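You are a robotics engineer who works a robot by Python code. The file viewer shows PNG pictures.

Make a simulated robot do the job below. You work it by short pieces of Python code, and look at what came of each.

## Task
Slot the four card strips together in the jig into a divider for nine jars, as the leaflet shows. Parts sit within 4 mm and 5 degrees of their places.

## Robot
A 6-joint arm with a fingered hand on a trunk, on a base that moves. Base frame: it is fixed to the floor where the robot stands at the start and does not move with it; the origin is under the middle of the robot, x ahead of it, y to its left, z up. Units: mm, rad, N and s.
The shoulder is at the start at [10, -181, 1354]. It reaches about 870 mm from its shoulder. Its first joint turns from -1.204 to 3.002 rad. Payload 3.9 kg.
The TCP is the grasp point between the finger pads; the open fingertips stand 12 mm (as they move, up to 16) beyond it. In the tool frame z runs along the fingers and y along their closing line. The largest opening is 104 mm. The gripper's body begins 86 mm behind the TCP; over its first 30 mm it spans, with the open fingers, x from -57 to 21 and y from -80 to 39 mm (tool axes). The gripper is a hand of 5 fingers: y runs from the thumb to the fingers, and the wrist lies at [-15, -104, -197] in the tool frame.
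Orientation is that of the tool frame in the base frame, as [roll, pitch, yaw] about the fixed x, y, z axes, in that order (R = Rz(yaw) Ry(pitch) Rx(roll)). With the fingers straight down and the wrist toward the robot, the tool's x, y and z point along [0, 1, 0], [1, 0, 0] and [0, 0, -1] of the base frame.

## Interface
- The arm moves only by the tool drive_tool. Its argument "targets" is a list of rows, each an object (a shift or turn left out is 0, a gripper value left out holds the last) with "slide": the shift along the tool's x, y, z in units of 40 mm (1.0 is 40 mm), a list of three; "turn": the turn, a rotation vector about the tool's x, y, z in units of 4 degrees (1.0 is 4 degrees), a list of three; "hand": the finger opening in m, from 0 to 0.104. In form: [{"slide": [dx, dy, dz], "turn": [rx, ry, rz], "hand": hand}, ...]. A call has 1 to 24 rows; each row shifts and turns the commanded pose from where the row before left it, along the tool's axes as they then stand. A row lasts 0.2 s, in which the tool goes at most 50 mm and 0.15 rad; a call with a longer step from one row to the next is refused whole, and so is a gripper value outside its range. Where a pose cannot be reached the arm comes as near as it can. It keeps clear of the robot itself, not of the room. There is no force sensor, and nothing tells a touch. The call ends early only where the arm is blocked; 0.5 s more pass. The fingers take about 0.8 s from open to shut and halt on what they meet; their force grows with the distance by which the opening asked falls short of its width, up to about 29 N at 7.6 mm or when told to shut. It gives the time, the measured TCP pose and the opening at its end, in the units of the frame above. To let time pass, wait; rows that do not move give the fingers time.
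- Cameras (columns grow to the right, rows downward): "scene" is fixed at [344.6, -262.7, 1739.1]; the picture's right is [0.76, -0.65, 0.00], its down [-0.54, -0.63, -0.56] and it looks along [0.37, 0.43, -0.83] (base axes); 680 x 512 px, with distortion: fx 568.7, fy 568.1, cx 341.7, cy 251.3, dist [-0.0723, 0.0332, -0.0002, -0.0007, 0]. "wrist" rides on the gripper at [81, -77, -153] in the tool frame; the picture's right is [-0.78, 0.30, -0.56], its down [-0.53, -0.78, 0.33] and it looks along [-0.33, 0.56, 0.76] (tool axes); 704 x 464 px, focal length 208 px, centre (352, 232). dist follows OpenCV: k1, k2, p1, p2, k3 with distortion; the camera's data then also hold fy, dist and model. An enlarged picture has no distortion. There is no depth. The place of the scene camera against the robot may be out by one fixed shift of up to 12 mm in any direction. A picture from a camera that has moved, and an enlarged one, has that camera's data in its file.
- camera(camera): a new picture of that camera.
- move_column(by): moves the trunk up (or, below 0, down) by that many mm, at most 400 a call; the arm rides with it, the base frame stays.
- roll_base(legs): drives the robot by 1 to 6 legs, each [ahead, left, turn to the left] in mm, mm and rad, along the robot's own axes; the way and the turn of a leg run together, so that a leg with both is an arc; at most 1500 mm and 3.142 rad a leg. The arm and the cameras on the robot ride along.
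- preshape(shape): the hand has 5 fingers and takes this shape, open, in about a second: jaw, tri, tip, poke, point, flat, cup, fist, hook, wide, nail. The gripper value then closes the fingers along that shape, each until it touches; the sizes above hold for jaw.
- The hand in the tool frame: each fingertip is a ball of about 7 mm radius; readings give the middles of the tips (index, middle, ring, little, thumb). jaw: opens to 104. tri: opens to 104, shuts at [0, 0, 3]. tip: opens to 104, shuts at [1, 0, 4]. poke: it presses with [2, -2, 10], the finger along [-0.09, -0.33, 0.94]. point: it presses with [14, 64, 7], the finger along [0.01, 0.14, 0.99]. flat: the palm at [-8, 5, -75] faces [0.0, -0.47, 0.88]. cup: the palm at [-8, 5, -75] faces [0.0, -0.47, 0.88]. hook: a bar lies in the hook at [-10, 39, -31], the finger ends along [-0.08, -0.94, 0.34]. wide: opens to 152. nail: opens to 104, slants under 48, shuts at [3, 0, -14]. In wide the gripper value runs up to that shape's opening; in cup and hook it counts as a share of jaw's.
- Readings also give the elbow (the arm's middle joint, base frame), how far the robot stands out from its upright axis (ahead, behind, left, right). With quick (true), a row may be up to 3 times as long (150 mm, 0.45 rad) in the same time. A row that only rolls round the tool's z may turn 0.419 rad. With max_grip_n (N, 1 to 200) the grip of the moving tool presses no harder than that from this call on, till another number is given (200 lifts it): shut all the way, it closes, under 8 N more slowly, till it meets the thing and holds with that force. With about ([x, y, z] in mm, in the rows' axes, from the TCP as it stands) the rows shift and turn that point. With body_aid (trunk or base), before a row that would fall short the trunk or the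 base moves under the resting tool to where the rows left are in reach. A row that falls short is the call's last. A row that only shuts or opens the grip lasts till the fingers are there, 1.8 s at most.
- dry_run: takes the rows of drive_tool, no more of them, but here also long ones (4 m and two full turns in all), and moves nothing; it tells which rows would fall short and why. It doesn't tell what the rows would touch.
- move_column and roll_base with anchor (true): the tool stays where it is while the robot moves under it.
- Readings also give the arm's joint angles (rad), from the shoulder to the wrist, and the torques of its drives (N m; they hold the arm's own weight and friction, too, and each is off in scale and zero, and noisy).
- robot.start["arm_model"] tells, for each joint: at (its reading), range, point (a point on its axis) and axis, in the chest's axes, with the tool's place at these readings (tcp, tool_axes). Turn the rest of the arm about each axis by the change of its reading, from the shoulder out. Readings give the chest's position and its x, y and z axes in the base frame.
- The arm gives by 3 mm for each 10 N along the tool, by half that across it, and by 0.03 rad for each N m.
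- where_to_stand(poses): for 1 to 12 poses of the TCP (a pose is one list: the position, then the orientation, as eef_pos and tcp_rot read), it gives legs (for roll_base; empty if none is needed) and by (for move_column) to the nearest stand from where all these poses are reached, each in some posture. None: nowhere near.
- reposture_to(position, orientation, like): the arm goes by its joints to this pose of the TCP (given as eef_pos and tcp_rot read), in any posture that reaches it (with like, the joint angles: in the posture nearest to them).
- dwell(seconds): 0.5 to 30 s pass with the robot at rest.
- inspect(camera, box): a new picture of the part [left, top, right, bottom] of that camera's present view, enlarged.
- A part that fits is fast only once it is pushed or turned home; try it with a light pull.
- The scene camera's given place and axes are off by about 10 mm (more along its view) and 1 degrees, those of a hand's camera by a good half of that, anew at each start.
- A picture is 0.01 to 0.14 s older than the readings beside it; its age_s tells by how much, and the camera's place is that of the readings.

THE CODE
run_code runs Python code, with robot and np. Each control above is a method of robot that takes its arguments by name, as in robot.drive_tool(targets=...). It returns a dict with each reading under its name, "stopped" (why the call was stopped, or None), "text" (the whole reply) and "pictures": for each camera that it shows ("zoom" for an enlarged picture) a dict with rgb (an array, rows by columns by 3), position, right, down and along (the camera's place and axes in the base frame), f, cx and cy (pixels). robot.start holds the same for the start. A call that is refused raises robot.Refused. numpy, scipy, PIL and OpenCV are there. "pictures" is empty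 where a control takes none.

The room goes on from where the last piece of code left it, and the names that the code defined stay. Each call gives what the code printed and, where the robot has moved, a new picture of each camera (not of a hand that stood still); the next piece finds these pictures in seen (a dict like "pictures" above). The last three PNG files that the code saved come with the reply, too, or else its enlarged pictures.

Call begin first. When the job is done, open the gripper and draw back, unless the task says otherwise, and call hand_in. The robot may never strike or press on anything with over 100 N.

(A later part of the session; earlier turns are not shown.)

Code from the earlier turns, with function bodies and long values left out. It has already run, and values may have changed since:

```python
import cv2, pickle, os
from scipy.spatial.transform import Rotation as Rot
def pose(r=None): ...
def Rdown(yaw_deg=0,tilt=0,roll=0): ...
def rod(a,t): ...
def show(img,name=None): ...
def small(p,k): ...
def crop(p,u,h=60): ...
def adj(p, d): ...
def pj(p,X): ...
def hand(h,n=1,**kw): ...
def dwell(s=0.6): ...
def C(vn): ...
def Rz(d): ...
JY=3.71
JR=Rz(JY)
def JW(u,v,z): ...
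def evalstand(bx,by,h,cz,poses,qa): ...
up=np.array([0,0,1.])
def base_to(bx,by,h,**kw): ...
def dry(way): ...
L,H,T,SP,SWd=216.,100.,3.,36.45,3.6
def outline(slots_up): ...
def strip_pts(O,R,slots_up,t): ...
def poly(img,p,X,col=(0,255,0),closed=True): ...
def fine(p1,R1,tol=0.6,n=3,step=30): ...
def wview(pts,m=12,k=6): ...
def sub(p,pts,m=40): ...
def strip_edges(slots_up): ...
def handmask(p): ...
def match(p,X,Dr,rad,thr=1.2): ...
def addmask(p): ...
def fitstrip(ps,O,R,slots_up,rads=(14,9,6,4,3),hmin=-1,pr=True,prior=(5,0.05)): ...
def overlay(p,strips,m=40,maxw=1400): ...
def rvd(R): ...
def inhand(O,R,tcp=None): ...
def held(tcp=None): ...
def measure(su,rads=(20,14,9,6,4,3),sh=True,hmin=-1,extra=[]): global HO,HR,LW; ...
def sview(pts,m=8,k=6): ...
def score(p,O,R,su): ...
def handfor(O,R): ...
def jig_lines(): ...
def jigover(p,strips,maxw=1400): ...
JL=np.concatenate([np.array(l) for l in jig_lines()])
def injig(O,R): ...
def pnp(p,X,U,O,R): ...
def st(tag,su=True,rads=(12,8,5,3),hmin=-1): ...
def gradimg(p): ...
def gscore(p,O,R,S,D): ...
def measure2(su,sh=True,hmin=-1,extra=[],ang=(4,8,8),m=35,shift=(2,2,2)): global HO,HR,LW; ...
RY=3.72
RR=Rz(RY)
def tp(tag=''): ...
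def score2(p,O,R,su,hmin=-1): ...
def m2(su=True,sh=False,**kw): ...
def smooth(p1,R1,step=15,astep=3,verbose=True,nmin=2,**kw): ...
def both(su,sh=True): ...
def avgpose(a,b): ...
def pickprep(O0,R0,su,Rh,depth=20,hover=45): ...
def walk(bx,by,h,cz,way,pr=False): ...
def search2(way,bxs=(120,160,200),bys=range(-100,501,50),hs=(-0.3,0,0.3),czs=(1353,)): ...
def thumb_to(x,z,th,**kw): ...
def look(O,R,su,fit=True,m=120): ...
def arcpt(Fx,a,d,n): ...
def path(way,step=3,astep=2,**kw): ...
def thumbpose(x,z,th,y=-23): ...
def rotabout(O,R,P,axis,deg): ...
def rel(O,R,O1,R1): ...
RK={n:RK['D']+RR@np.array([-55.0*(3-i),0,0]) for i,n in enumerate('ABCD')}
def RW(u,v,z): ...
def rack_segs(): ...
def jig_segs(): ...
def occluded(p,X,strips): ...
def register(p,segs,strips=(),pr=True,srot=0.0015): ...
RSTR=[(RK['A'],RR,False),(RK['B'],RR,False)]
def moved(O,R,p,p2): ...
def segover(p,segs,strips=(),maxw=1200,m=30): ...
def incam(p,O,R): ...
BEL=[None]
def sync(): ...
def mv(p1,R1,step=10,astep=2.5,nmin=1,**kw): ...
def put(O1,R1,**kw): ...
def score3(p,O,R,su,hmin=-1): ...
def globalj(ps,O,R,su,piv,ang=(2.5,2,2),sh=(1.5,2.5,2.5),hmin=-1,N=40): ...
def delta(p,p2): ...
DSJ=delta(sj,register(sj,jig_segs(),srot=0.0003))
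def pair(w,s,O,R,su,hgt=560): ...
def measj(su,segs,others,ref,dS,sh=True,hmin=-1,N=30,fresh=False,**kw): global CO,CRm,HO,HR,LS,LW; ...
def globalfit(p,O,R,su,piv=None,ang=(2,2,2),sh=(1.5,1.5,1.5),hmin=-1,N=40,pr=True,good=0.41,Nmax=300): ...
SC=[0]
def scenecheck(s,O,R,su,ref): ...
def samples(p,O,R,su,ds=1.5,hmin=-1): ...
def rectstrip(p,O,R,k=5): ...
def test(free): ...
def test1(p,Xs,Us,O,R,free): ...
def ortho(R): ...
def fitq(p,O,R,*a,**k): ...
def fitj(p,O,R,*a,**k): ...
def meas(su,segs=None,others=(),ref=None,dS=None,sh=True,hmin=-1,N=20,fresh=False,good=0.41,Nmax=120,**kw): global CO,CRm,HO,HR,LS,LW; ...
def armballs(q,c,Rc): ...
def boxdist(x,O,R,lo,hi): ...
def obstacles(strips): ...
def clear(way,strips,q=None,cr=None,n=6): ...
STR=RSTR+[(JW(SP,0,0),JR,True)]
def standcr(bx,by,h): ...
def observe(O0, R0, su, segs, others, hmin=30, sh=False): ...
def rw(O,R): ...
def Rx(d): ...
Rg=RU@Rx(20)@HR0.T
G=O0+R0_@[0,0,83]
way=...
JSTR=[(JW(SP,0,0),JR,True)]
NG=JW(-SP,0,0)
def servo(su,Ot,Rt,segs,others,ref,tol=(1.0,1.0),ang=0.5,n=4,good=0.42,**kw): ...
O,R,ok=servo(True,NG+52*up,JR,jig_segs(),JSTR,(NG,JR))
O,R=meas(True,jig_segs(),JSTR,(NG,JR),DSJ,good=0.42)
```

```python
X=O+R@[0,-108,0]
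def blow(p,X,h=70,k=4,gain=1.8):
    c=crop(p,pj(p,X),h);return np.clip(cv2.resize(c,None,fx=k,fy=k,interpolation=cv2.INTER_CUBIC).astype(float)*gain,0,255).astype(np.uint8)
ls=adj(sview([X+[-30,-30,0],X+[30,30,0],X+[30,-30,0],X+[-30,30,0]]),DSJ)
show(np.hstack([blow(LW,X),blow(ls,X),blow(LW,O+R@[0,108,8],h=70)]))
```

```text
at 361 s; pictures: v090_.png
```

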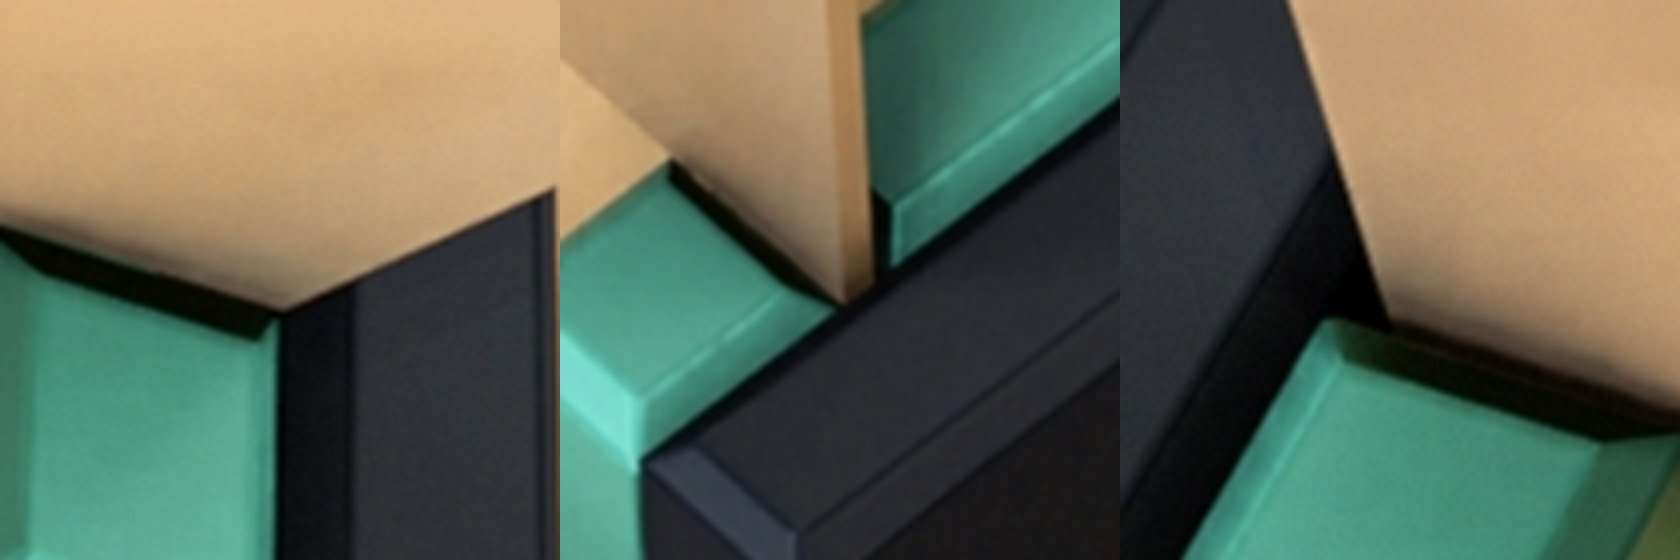

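```python
p,Rh=BEL[0];Q=rod(JR[:,0],np.radians(-2.4))
mv(p+1.5*up,Q@Rh,astep=1.2);mv(BEL[0][0]+JR@np.array([0.3,1.8,0]),BEL[0][1]);dwell(0.5)
O,R=meas(True,jig_segs(),JSTR,(NG,JR),None,good=0.42,sh=False)
X=O+R@[0,-108,0];ls=adj(sview([X+[-30,-30,0],X+[30,30,0],X+[30,-30,0],X+[-30,30,0]]),DSJ)
print(JR.T@(X-NG),JR.T@(O+R@[0,108,0]-NG))
show(np.hstack([blow(LW,X),blow(ls,X),blow(LW,O+R@[0,108,8],h=70)]))
```

```text
score 0.47 (20) in hand [-28.53  -6.39  74.88] [-20.27   6.26   4.09] [reg 302/359 shift [-3.3   2.47 -1.56] rot [-0.28 -0.55 -0.16] ]
  -> rel [-0.   -1.65 38.2 ] [-4.01  0.83 -0.12]
[  -0.17 -109.39   45.75] [  0.17 106.08  30.65]
at 363 s; pictures: scene, wrist, v091_.png
```

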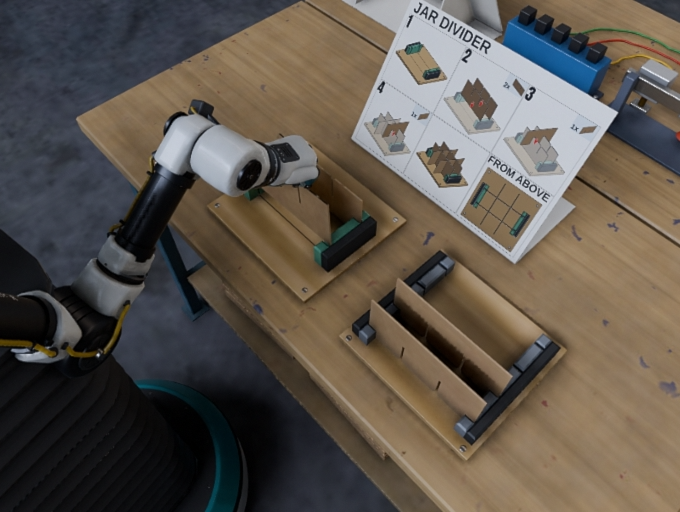

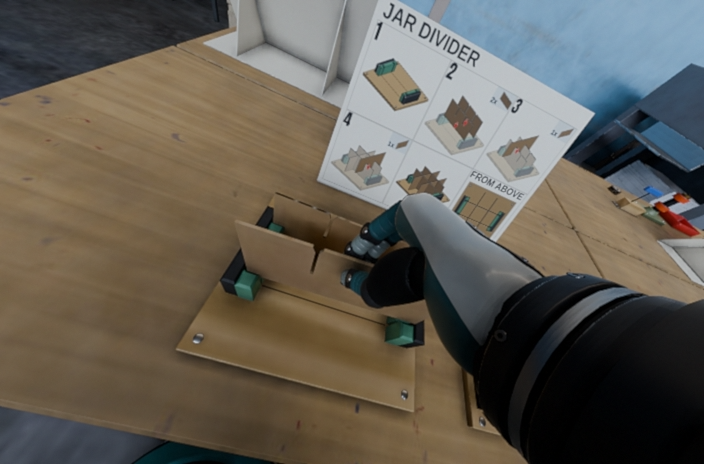

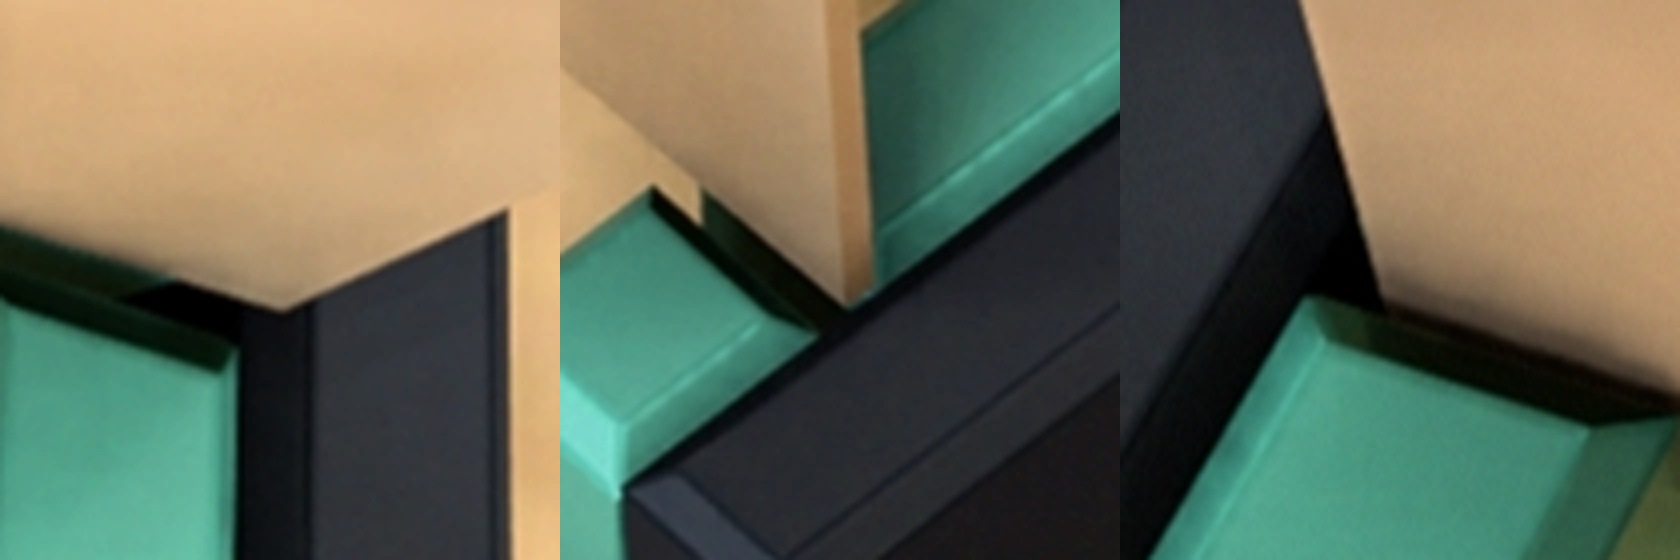

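```python
put(O+2.8*JR[:,1],R,step=2);put(NG+JR@[0,1.0,31],JR,step=2,astep=1);dwell(0.5)
O,R=meas(True,jig_segs(),JSTR,(NG,JR),DSJ,good=0.42);d,a=rel(O,R,NG,JR)
```

```text
score 0.48 (20) in hand [-32.58  -6.31  72.95] [-22.72   6.2    3.98] [reg 287/350 shift [-2.82  2.38 -1.59] rot [-0.23 -0.32 -0.09] ]
  -> rel [ 0.07 -0.91 36.91] [-3.13 -0.12 -0.09]
   scene 0.62 cross-ray diff [ 0.89 -1.03 -0.37] rot diff [0.4  0.4  0.19]
at 366 s; pictures: scene, wrist, v092_.png
```

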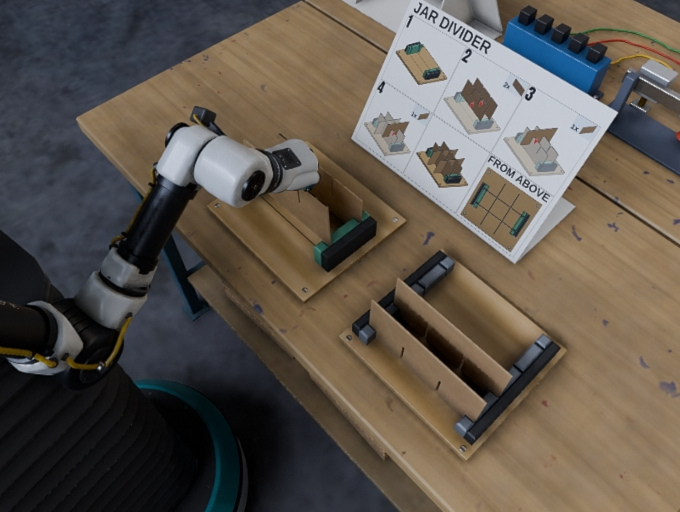

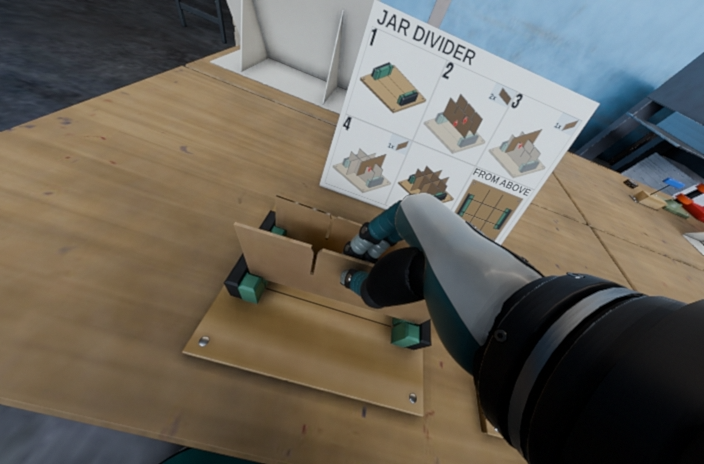

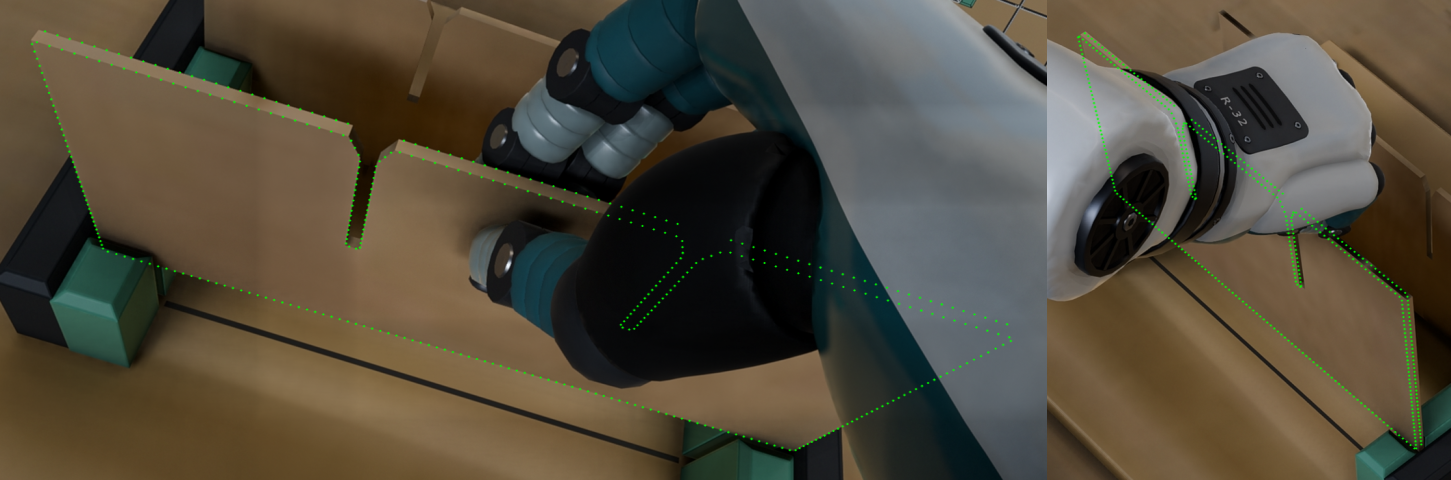

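```python
def corners(O,R,ref): print('   right',ref[1].T@(O+R@[0,-108,0]-ref[0]),'left',ref[1].T@(O+R@[0,108,0]-ref[0]),'tcp',ref[1].T@(pose()[0]-ref[0]))
corners(O,R,(NG,JR))
p,Rh=BEL[0];Q=rod(JR[:,0],np.radians(-3.2))
mv(p+5*up,Q@Rh,astep=1.2);dwell(0.5);O,R=meas(True,jig_segs(),JSTR,(NG,JR),None,good=0.42,sh=False);corners(O,R,(NG,JR))
mv(BEL[0][0]+3*JR[:,1],BEL[0][1]);dwell(0.5);O,R=meas(True,jig_segs(),JSTR,(NG,JR),None,good=0.42,sh=False);corners(O,R,(NG,JR))
X=O+R@[0,-108,0];ls=adj(sview([X+[-30,-30,0],X+[30,30,0],X+[30,-30,0],X+[-30,30,0]]),DSJ)
show(np.hstack([blow(LW,X),blow(ls,X),blow(LW,O+R@[0,108,8],h=70)]))
```

```text
right [  -0.1  -108.75   42.8 ] left [  0.25 106.93  31.01] tcp [  0.81   3.39 117.8 ]
score 0.46 (20) in hand [-28.78  -5.07  74.45] [-19.88   5.77   3.83] [reg 299/353 shift [-2.87  3.37 -1.34] rot [-0.29 -0.54 -0.23] ]
  -> rel [ 0.12 -0.85 38.45] [-2.47 -0.35 -0.12]
   right [  -0.12 -108.75   43.11] left [  0.36 107.05  33.79] tcp [ -0.89   1.99 118.5 ]
score 0.46 (20) in hand [-29.1   -5.38  73.47] [-20.21   5.65   3.83] [reg 297/354 shift [-3.27  3.1  -2.3 ] rot [-0.34 -0.48 -0.09] ]
  -> rel [ 0.14 -0.86 37.03] [-3.2  -0.36 -0.13]
   right [  -0.14 -108.69   43.05] left [  0.41 106.97  31.01] tcp [  0.2    3.23 117.3 ]
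at 368 s; pictures: scene, wrist, v093_.png
```

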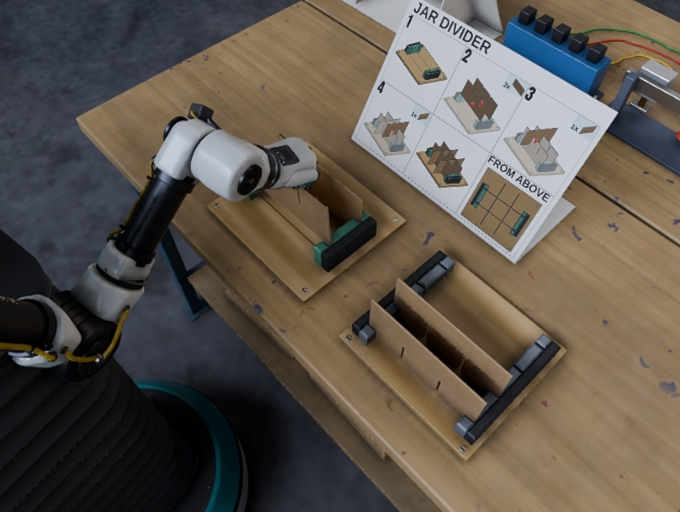

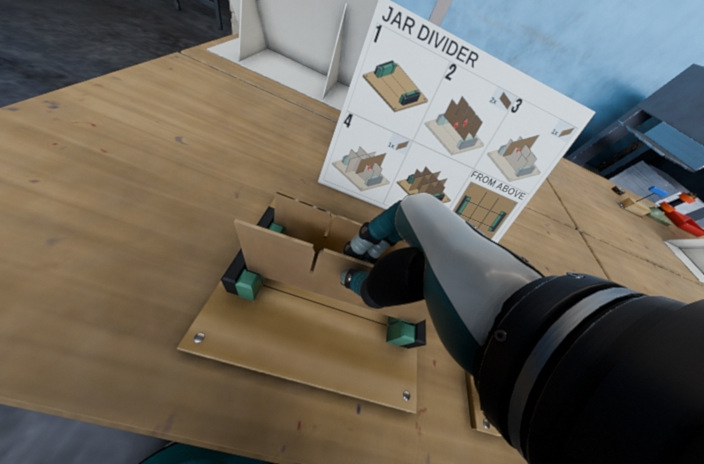

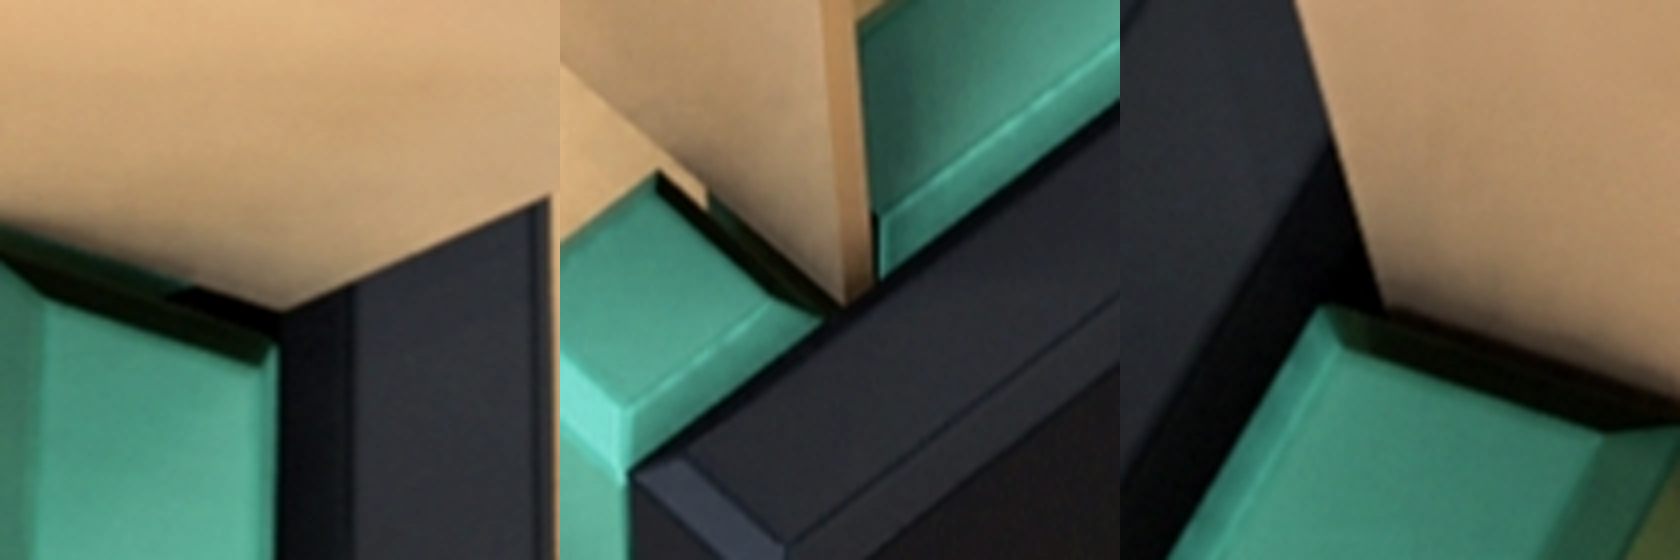

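```python
def cr(O,R,ref=None):
    ref=ref or (NG,JR);return ref[1].T@(O+R@[0,-108,0]-ref[0]),ref[1].T@(O+R@[0,108,0]-ref[0])
for i in range(3):
    mv(BEL[0][0]+3.5*up,BEL[0][1]);dwell(0.5);O,R=meas(True,jig_segs(),JSTR,(NG,JR),None,good=0.42,sh=False);corners(O,R,(NG,JR))
    if cr(O,R)[0][2]>45:break
for i in range(3):
    a,b=cr(O,R)
    if a[1]>-107.4 or a[2]<44.5:break
    mv(BEL[0][0]+(-106.8-a[1])*JR[:,1],BEL[0][1]);dwell(0.5);O,R=meas(True,jig_segs(),JSTR,(NG,JR),None,good=0.42,sh=False);corners(O,R,(NG,JR))
X=O+R@[0,-108,0];ls=adj(sview([X+[-30,-30,0],X+[30,30,0],X+[30,-30,0],X+[-30,30,0]]),DSJ)
show(small(np.hstack([blow(LW,X),blow(ls,X),blow(LW,O+R@[0,108,8],h=70)]),0.7))
```

```text
score 0.47 (20) in hand [-29.47  -5.94  74.68] [-19.79   5.31   4.54] [reg 310/363 shift [-2.33  3.02 -1.06] rot [-0.29 -0.46 -0.06] ]
  -> rel [ 0.86 -0.83 39.47] [-2.77 -0.81  0.56]
   right [   1.87 -108.69   44.7 ] left [ -0.16 107.04  34.25] tcp [  0.49   3.11 119.9 ]
score 0.46 (20) in hand [-28.17  -6.87  74.61] [-19.55   5.24   4.69] [reg 318/377 shift [-2.42  1.81 -1.44] rot [-0.29 -0.35 -0.09] ]
  -> rel [ 0.98  0.07 43.41] [-2.54 -0.8   0.69]
   right [   2.24 -107.82   48.21] left [ -0.29 107.95  38.62] tcp [  2.14   3.9  124.  ]
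score 0.46 (20) in hand [-29.28  -6.1   75.44] [-19.72   5.22   4.69] [reg 316/378 shift [-1.65  2.21 -0.87] rot [-0.18 -0.38 -0.06] ]
  -> rel [ 1.13  1.14 42.86] [-2.6  -0.85  0.7 ]
   right [   2.4  -106.74   47.77] left [ -0.15 109.02  37.95] tcp [  0.51   5.01 124.  ]
at 371 s; pictures: scene, wrist, v094_.png
```

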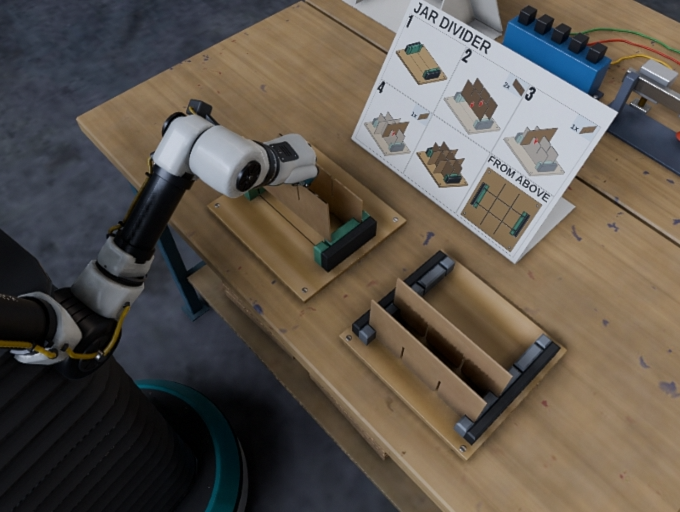

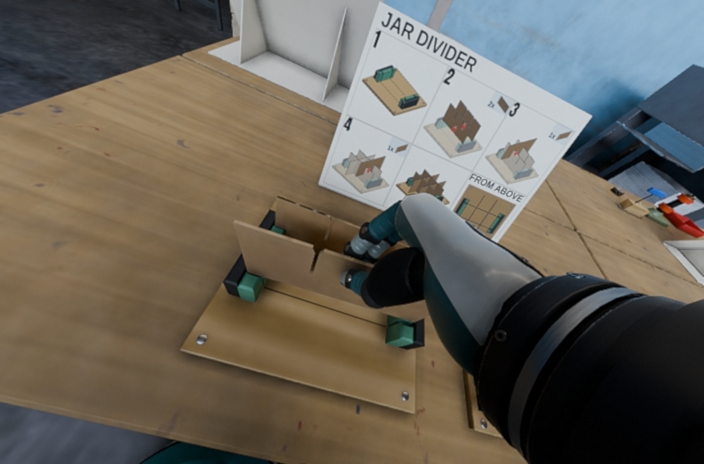

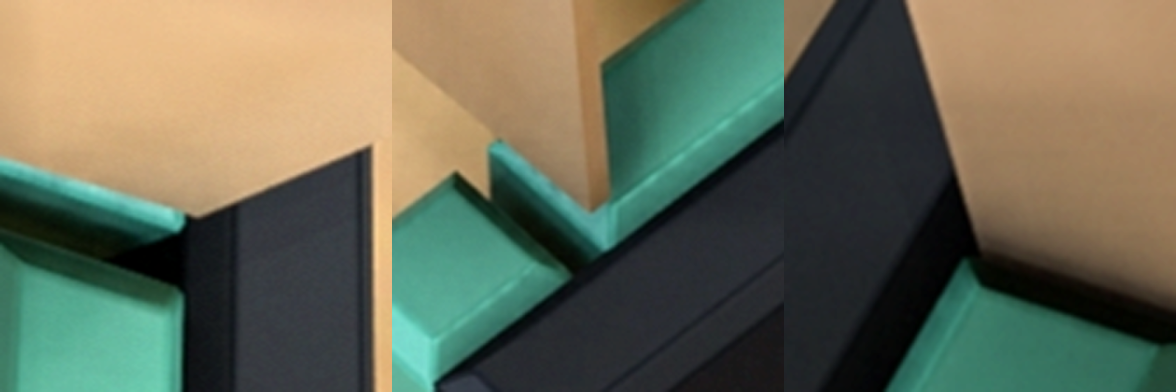

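```python
Xl=O+R@[0,108,0];O1,R1=rotabout(O,R,Xl,up,-0.8);O1,R1=rotabout(O1,R1,Xl,JR[:,1],0.8)
put(O1-0.3*JR[:,1],ortho(R1));dwell(0.5);O,R=meas(True,jig_segs(),JSTR,(NG,JR),None,good=0.42,sh=False);corners(O,R,(NG,JR));a,b=cr(O,R)
if abs(a[0]+0.4)<1.1 and a[1]>-107.8:
    Xl=O+R@[0,108,0];O1,R1=rotabout(O,R,Xl,JR[:,0],-rel(O,R,NG,JR)[1][0])
    put(O1-5*up-0.2*JR[:,1],ortho(R1),astep=0.7);dwell(0.5)
O,R=meas(True,jig_segs(),JSTR,(NG,JR),DSJ,good=0.42);corners(O,R,(NG,JR))
```

```text
score 0.45 (20) in hand [-29.09  -5.34  76.03] [-19.66   5.26   4.61] [reg 295/352 shift [-2.92  2.73 -0.51] rot [-0.29 -0.46 -0.11] ]
  -> rel [ 0.06 -0.21 42.46] [-3.12 -0.23 -0.13]
   right [  -0.2  -108.05   48.34] left [  0.33 107.63  36.59] tcp [  0.55   4.01 123.4 ]
score 0.45 (20) in hand [-29.09  -5.35  76.03] [-19.65   5.25   4.61] [reg 292/351 shift [-2.83  2.54 -0.46] rot [-0.26 -0.43 -0.1 ] ]
  -> rel [ 0.06 -0.23 42.46] [-3.08 -0.21 -0.12]
   scene 0.59 cross-ray diff [ 0.85 -1.07 -0.43] rot diff [0.55 0.35 0.34]
   right [  -0.19 -108.08   48.27] left [  0.3  107.61  36.65] tcp [  0.55   4.01 123.4 ]
at 372 s; pictures: scene, wrist, v095_.png
```

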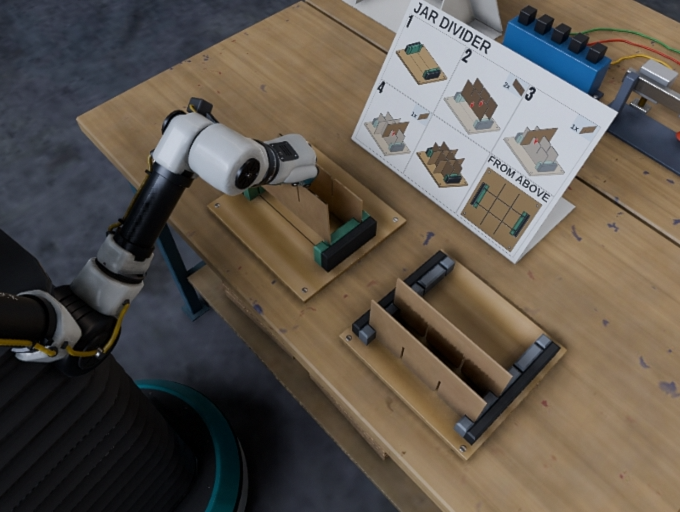

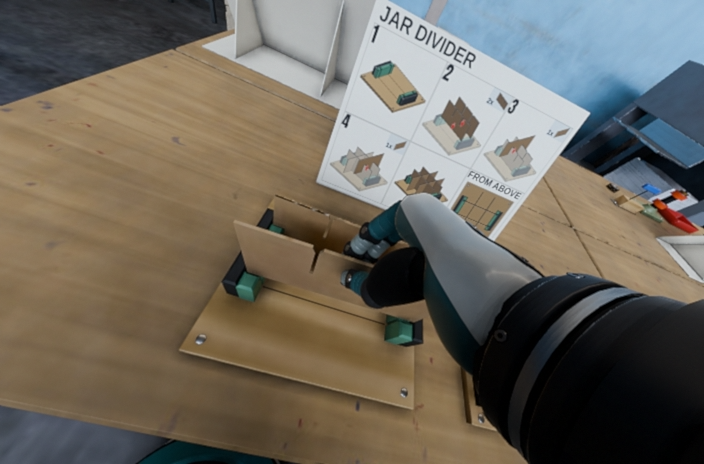

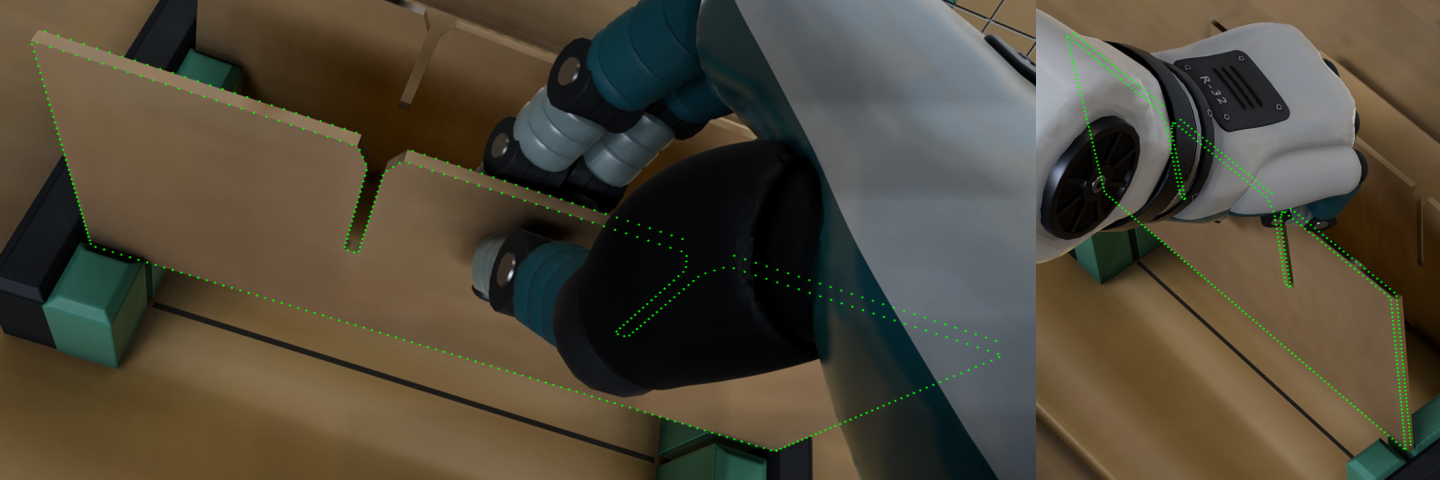

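```python
O1=O+2.6*JR[:,1];put(O1,R)
Xl=O1+R@[0,108,0];O1,R1=rotabout(O1,R,Xl,JR[:,0],-rel(O,R,NG,JR)[1][0])
put(O1-4*up,ortho(R1),astep=0.7);dwell(0.5)
O,R=meas(True,jig_segs(),JSTR,(NG,JR),DSJ,good=0.42);corners(O,R,(NG,JR))
```

```text
score 0.46 (20) in hand [-31.6   -5.71  72.53] [-20.51   5.37   4.63] [reg 272/335 shift [-2.46  2.61 -1.76] rot [-0.18 -0.37 -0.09] ]
  -> rel [-0.    1.08 33.37] [-0.52  0.09 -0.03]
   scene 0.61 cross-ray diff [ 0.82 -0.84 -0.26] rot diff [0.31 0.33 0.2 ]
   right [  -0.07 -106.91   34.35] left [  0.06 109.08  32.4 ] tcp [  1.33   3.65 113.7 ]
at 375 s; pictures: scene, wrist, v096_.png
```

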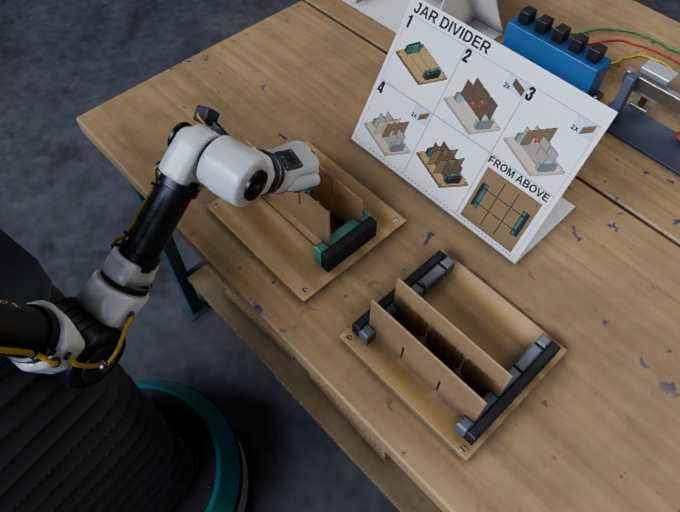

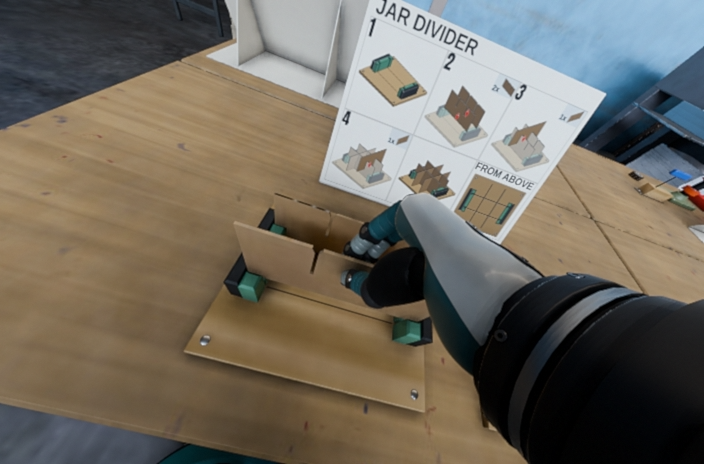

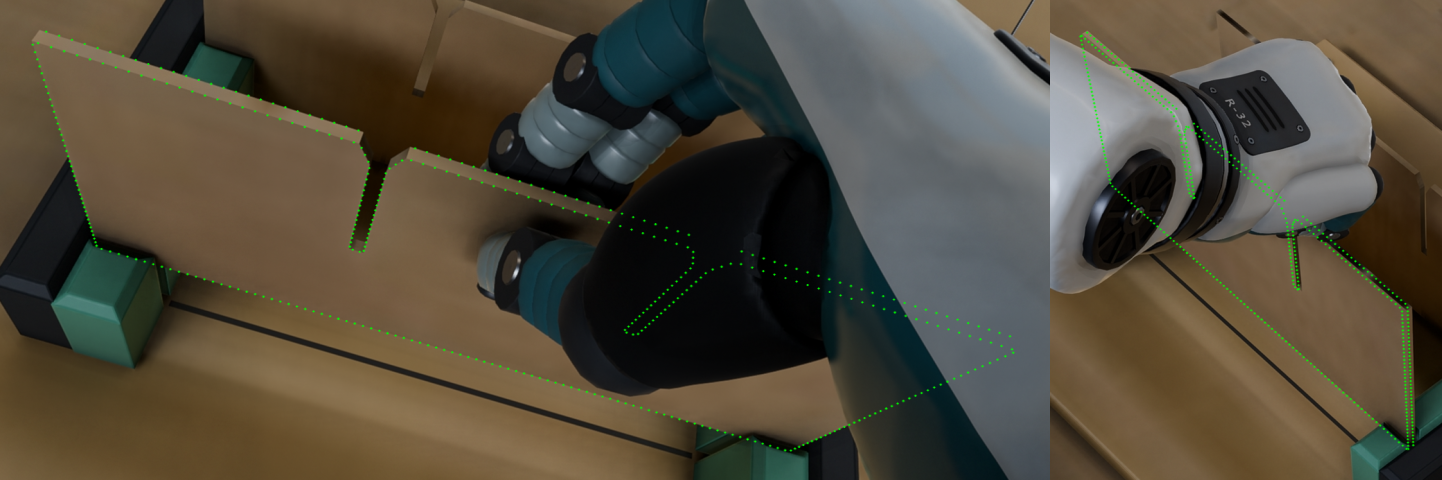

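```python
mv(BEL[0][0]+JR@np.array([0,-1.6,-18]),BEL[0][1],step=4);dwell(0.5);O,R=meas(True,jig_segs(),JSTR,(NG,JR),None,good=0.4,sh=False);corners(O,R,(NG,JR));d,a=rel(O,R,NG,JR)
if abs(d[2]-15.4)<3.5:
    mv(BEL[0][0]-(d[2]+0.3)*up,BEL[0][1],step=3);dwell(0.5);O,R=meas(True,jig_segs(),JSTR,(NG,JR),None,good=0.38,sh=False);corners(O,R,(NG,JR));d,a=rel(O,R,NG,JR)
    if d[2]<2.5:
        hand(0.02);mv(BEL[0][0]+75*up,BEL[0][1]);mv(BEL[0][0]+[-10,-20,10],Rdown(JY,-5,5));dwell()
w=addmask(wview(np.r_[strip_pts(NG,JR,True,0),strip_pts(JW(SP,0,0),JR,True,0),JL],20));JSTR=[(JW(SP,0,0),JR,True),(NG,JR,True)]
w=register(w,jig_segs(),JSTR);LO=[]
for o,r_,su in JSTR:
    a,b=globalfit(w,o,r_,True,hmin=46,N=15,ang=(.3,.7,.3),sh=(.7,.7,.7),good=0.3,Nmax=30);print(*rel(a,b,o,r_));LO.append((a,b,True))
show(segover(w,jig_segs(),LO,1300))
```

```text
score 0.41 (20) in hand [-29.54  -5.53  74.36] [-19.71   5.22   4.79] [reg 250/321 shift [-1.2   0.26 -1.35] rot [ 0.11 -0.2  -0.02] ]
  -> rel [-0.63  0.82 15.52] [0.57 0.04 0.2 ]
   right [  -0.26 -107.17   14.45] left [ -1.   108.82  16.59] tcp [-0.29  1.86 96.8 ]
score 0.38 (20) in hand [-30.1   -4.37  75.53] [-20.02   4.77   5.06] [reg 243/298 shift [-0.87  0.66 -0.31] rot [ 0.05 -0.04  0.01] ]
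  -> rel [-0.17  0.92 -0.49] [ 0.18 -0.28  0.39]
   right [   0.57 -107.08   -0.83] left [ -0.91 108.92  -0.15] tcp [-0.69  1.98 81.2 ]
[reg 336/430 shift [-1.43  0.52  0.46] rot [-0.   -0.04  0.02] ]
score 0.49 (16) [-1.99 -0.1  -0.31] [-0.07  1.13  0.13]
score 0.61 (16) [-0.45  0.62  0.24] [-0.   -0.08  0.04]
at 384 s; pictures: scene, wrist, v097_.png
```

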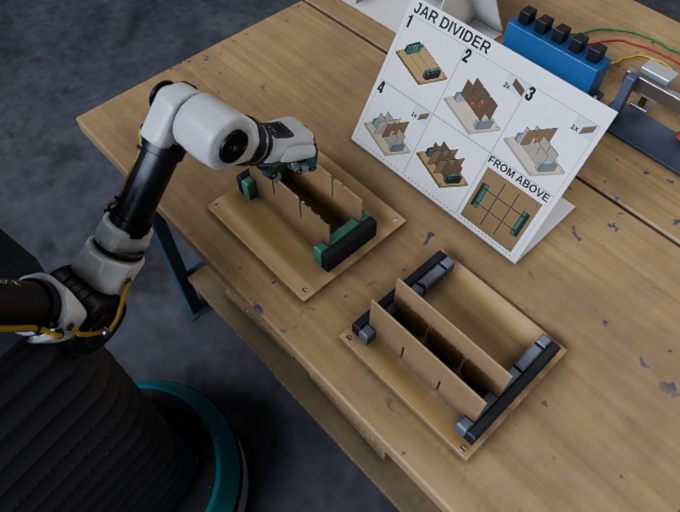

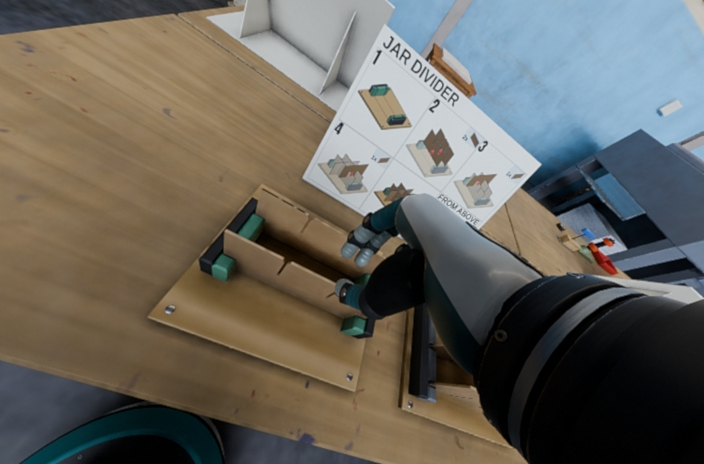

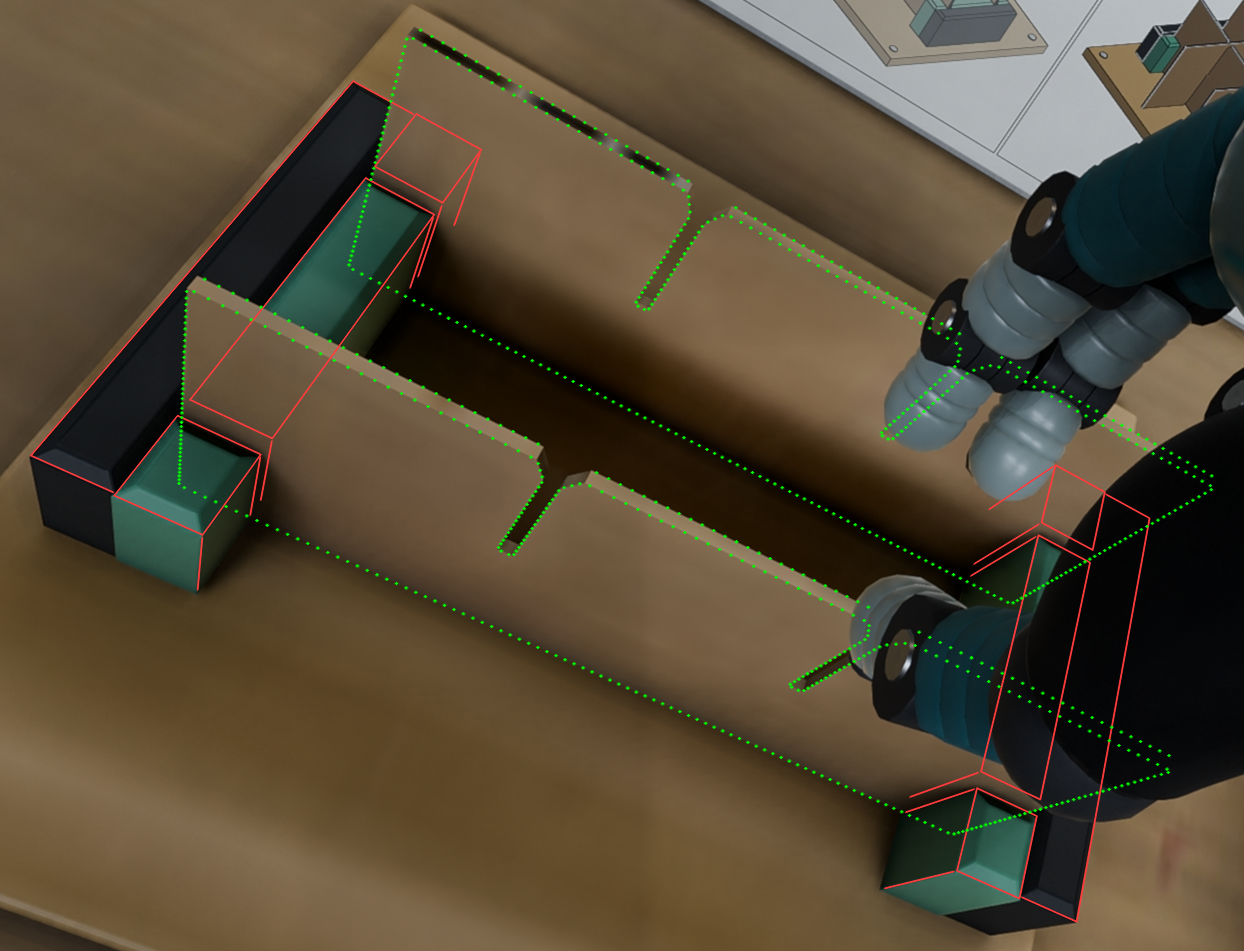

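```python
RX=JR@Rz(90);UL,UR=JW(0,SP+0.25,0),JW(0,-SP+0.25,0)
HO_,HR_=np.array([0,-7,79.]),Rdown(0).T@Rot.from_rotvec(np.radians([0,5.5,3.5])).as_matrix()
def hf(O,R):
    Rt=R@HR_.T;return O-Rt@HO_,Rt
wayC=[(RK['B']+200*up,Rdown(RY)),(RK['B']+80*up,Rdown(RY)),hf(RK['B']+115*up,RR),hf(UL+115*up,RX),hf(UL,RX)]
wayA2=[(RK['A']+200*up,Rdown(RY)),(RK['A']+80*up,Rdown(RY)),hf(RK['A']+115*up,RR),hf(UR+115*up,RX),hf(UR,RX)]
for w_ in (wayC,wayA2):search2(w_,bxs=(40,80,120,160),bys=range(100,451,50),hs=(0.2,0.35,0.5))
```

```text
[(0.37, 80, 100, 0.5, 1353), (0.28, 80, 200, 0.35, 1353), (0.28, 80, 150, 0.35, 1353), (0.26, 80, 250, 0.2, 1353), (0.25, 120, 150, 0.35, 1353), (0.25, 40, 300, 0.35, 1353), (0.22, 80, 250, 0.35, 1353), (0.22, 40, 350, 0.35, 1353)]
[ 697.61  -81.4  1091.5 ] 0.51 [ 0.13  0.95  0.    2.01  0.59 -1.47  0.75] elbow [ 354.27 -265.35 1167.69]
[697.61 -81.4  971.5 ] 0.53 [ 0.03  0.7   0.    1.82  0.36 -1.26  0.61] elbow [ 313.38 -223.62 1102.5 ]
[ 697.01  -81.64 1085.81] 0.46 [ 0.04  0.94  0.    2.05  0.45 -1.4   0.86] elbow [ 338.82 -273.05 1162.55]
[ 700.15  316.25 1085.61] 0.37 [ 0.98 -0.02  0.    1.06  0.62 -1.61 -0.89] elbow [ 429.86   89.43 1194.78]
[700.15 316.25 970.61] 0.38 [ 0.92 -0.02  0.    0.79  0.64 -1.35 -1.09] elbow [ 422.22   84.32 1179.1 ]
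[(0.29, 80, 100, 0.35, 1353), (0.26, 80, 150, 0.35, 1353), (0.24, 80, 200, 0.2, 1353), (0.23, 120, 100, 0.35, 1353), (0.19, 120, 150, 0.2, 1353), (0.19, 80, 250, 0.2, 1353), (0.17, 40, 100, 0.5, 1353), (0.15, 80, 300, 0.2, 1353)]
[ 642.72  -84.97 1091.5 ] 0.29 [ 0.28  0.56  0.    2.09  0.36 -1.71  0.48] elbow [ 312.53 -198.26 1093.87]
[642.72 -84.97 971.5 ] 0.35 [ 0.1   0.43  0.    1.91  0.21 -1.38  0.41] elbow [ 256.53 -179.2  1059.06]
[ 642.12  -85.2  1085.81] 0.38 [ 0.2   0.53  0.    2.13  0.24 -1.62  0.53] elbow [ 291.44 -197.35 1081.63]
[ 704.86  243.5  1085.61] 0.31 [ 1.   -0.06  0.    1.02  0.65 -1.67 -0.99] elbow [ 422.69   50.5  1201.38]
[704.86 243.5  970.61] 0.33 [ 0.96 -0.05  0.    0.73  0.66 -1.41 -1.2 ] elbow [ 417.01   46.5  1188.94]
at 384 s; pictures: none, as the robot has not moved
```

```python
sync();mv(BEL[0][0]+[0,0,40],BEL[0][1])
base_to(80,150,0.38);sync()
STR=RSTR+JSTR
Rg=RR@Rdown(0,0,0)
G=RK['B']+80*up
way=[(G+110*up,Rg),(G+45*up,Rg),(G,Rg),hf(RK['B']+118*up,RR),hf(UL+118*up,RX),hf(UL,RX)]
if clear(way,STR)>0.1:
    dry(way);hand(0.02)
    mv(*way[0],step=20,astep=4);mv(*way[1],step=12);dwell(0.5)
    O0,R0_=observe(RK['B'],RR,False,None,None,sh=True)
```

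```text
t: 384.9
eef_pos: [658.0, 260.4, 1060.0]
tcp_rot: [3.051, -0.116, 1.636]
finger_gap: 20.9
shape: tri
fingertips: [[9.3, 17.1, 4.3], [-8.6, 17.2, 3.2], [-24.4, -7.0, -54.8], [-37.3, -7.9, -62.1], [-0.5, -18.3, 3.2]]
joint angles: [0.325, -0.169, 0.0, 2.035, -0.194, -1.607, 0.131]
joint torques: [8.52, -2.42, 0.21, 5.04, -0.66, 1.14, -0.01]
elbow: [293.1, 239.1, 1056.0]
out of reach, approached as far as the arm can: row 1 (row 1: the arm would meet the robot's body; short by 3.0 mm and 0.0 rad)
joints allow a turn about the tool's z of: [0.0, -1.745]
trunk travel left (down, up): [-457.0, 0.0]
robot x, y, heading: [124.9, 328.2, 0.246]
stands out: [551.0, 296.0, 295.0, 296.0]
chest position: [99.0, 317.1, 1352.8]
chest axes: [[0.97, 0.2432, -0.0008], [-0.2432, 0.97, 0.0017], [0.0012, -0.0015, 1.0]]
Traceback (most recent call last):
  File "code107", line 2, in <module>
    sync();mv(BEL[0][0]+[0,0,40],BEL[0][1])
           ~~^^^^^^^^^^^^^^^^^^^^^^^^^^^^^^
  File "code64", line 13, in mv
    if r['stopped'] or 'out of reach' in r['text']:print(r['text']);sync();raise Exception('move fell short')
                                                                           ^^^^^^^^^^^^^^^^^^^^^^^^^^^^^^^^^^
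Exception: move fell short
at 385 s; pictures: scene, wrist
```

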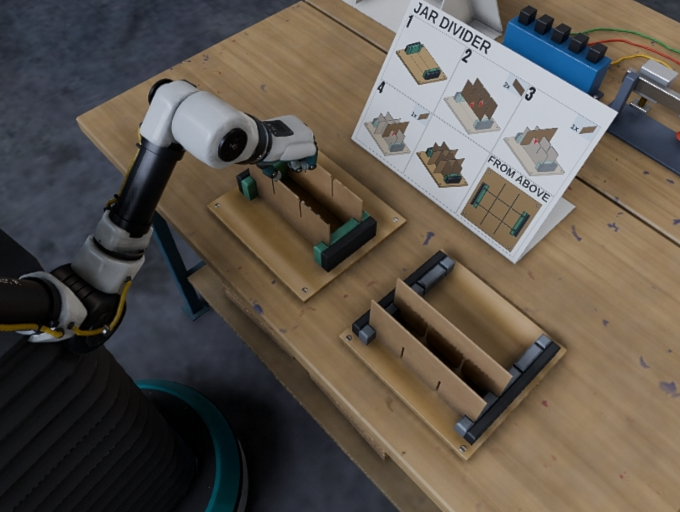

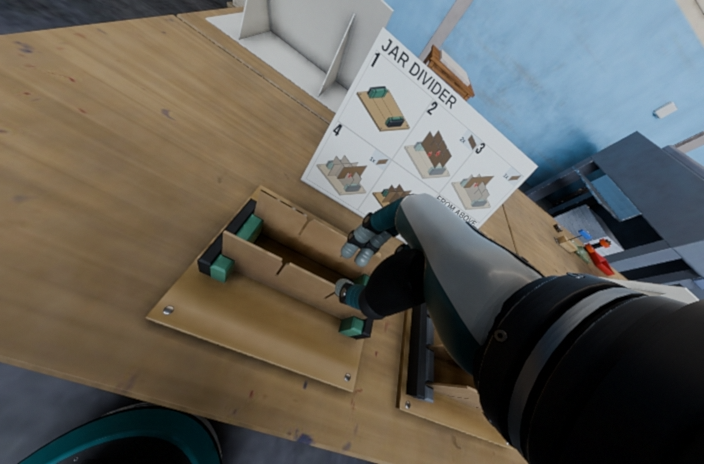

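```python
sync();mv(BEL[0][0]+[30,-70,30],BEL[0][1],step=12)
base_to(80,150,0.38);sync()
STR=RSTR+JSTR
Rg=RR@Rdown(0,0,0)
G=RK['B']+80*up
way=[(G+110*up,Rg),(G+45*up,Rg),(G,Rg),hf(RK['B']+118*up,RR),hf(UL+118*up,RX),hf(UL,RX)]
if clear(way,STR)>0.1:
    dry(way)
    mv(*way[0],step=20,astep=4);mv(*way[1],step=12);dwell(0.5)
    O0,R0_=observe(RK['B'],RR,False,None,None,sh=True)
```

```text
base [84.7, 146.9, 0.383] [654.3, 90.1, 1089.2] None
[ 697.61  -81.4  1081.5 ] margin 0.34 clear (131, 15, 0) [ 0.28  0.76  0.    1.88  0.53 -1.51  0.49]
[ 697.61  -81.4  1016.5 ] margin 0.53 clear (66, 15, 0) [ 0.2   0.68  0.    1.8   0.44 -1.36  0.45]
[697.61 -81.4  971.5 ] margin 0.66 clear (21, 15, 0) [ 0.17  0.61  0.    1.71  0.38 -1.26  0.41]
[ 697.01  -81.64 1088.81] margin 0.56 clear (40, 15, 0) [ 0.21  0.78  0.    1.95  0.44 -1.43  0.6 ]
[ 700.15  316.25 1088.61] margin 0.32 clear (133, 15, 0) [ 1.   -0.07  0.    1.03  0.63 -1.65 -0.96]
[700.15 316.25 970.61] margin 0.33 clear (27, 15, 3) [ 0.95 -0.06  0.    0.75  0.64 -1.39 -1.17]
every row is in reach

score 0.47 (16) seen [-0.76  0.49  0.49] [0.05 0.1  0.18]
at 394 s; pictures: scene, wrist, v098_.png
```

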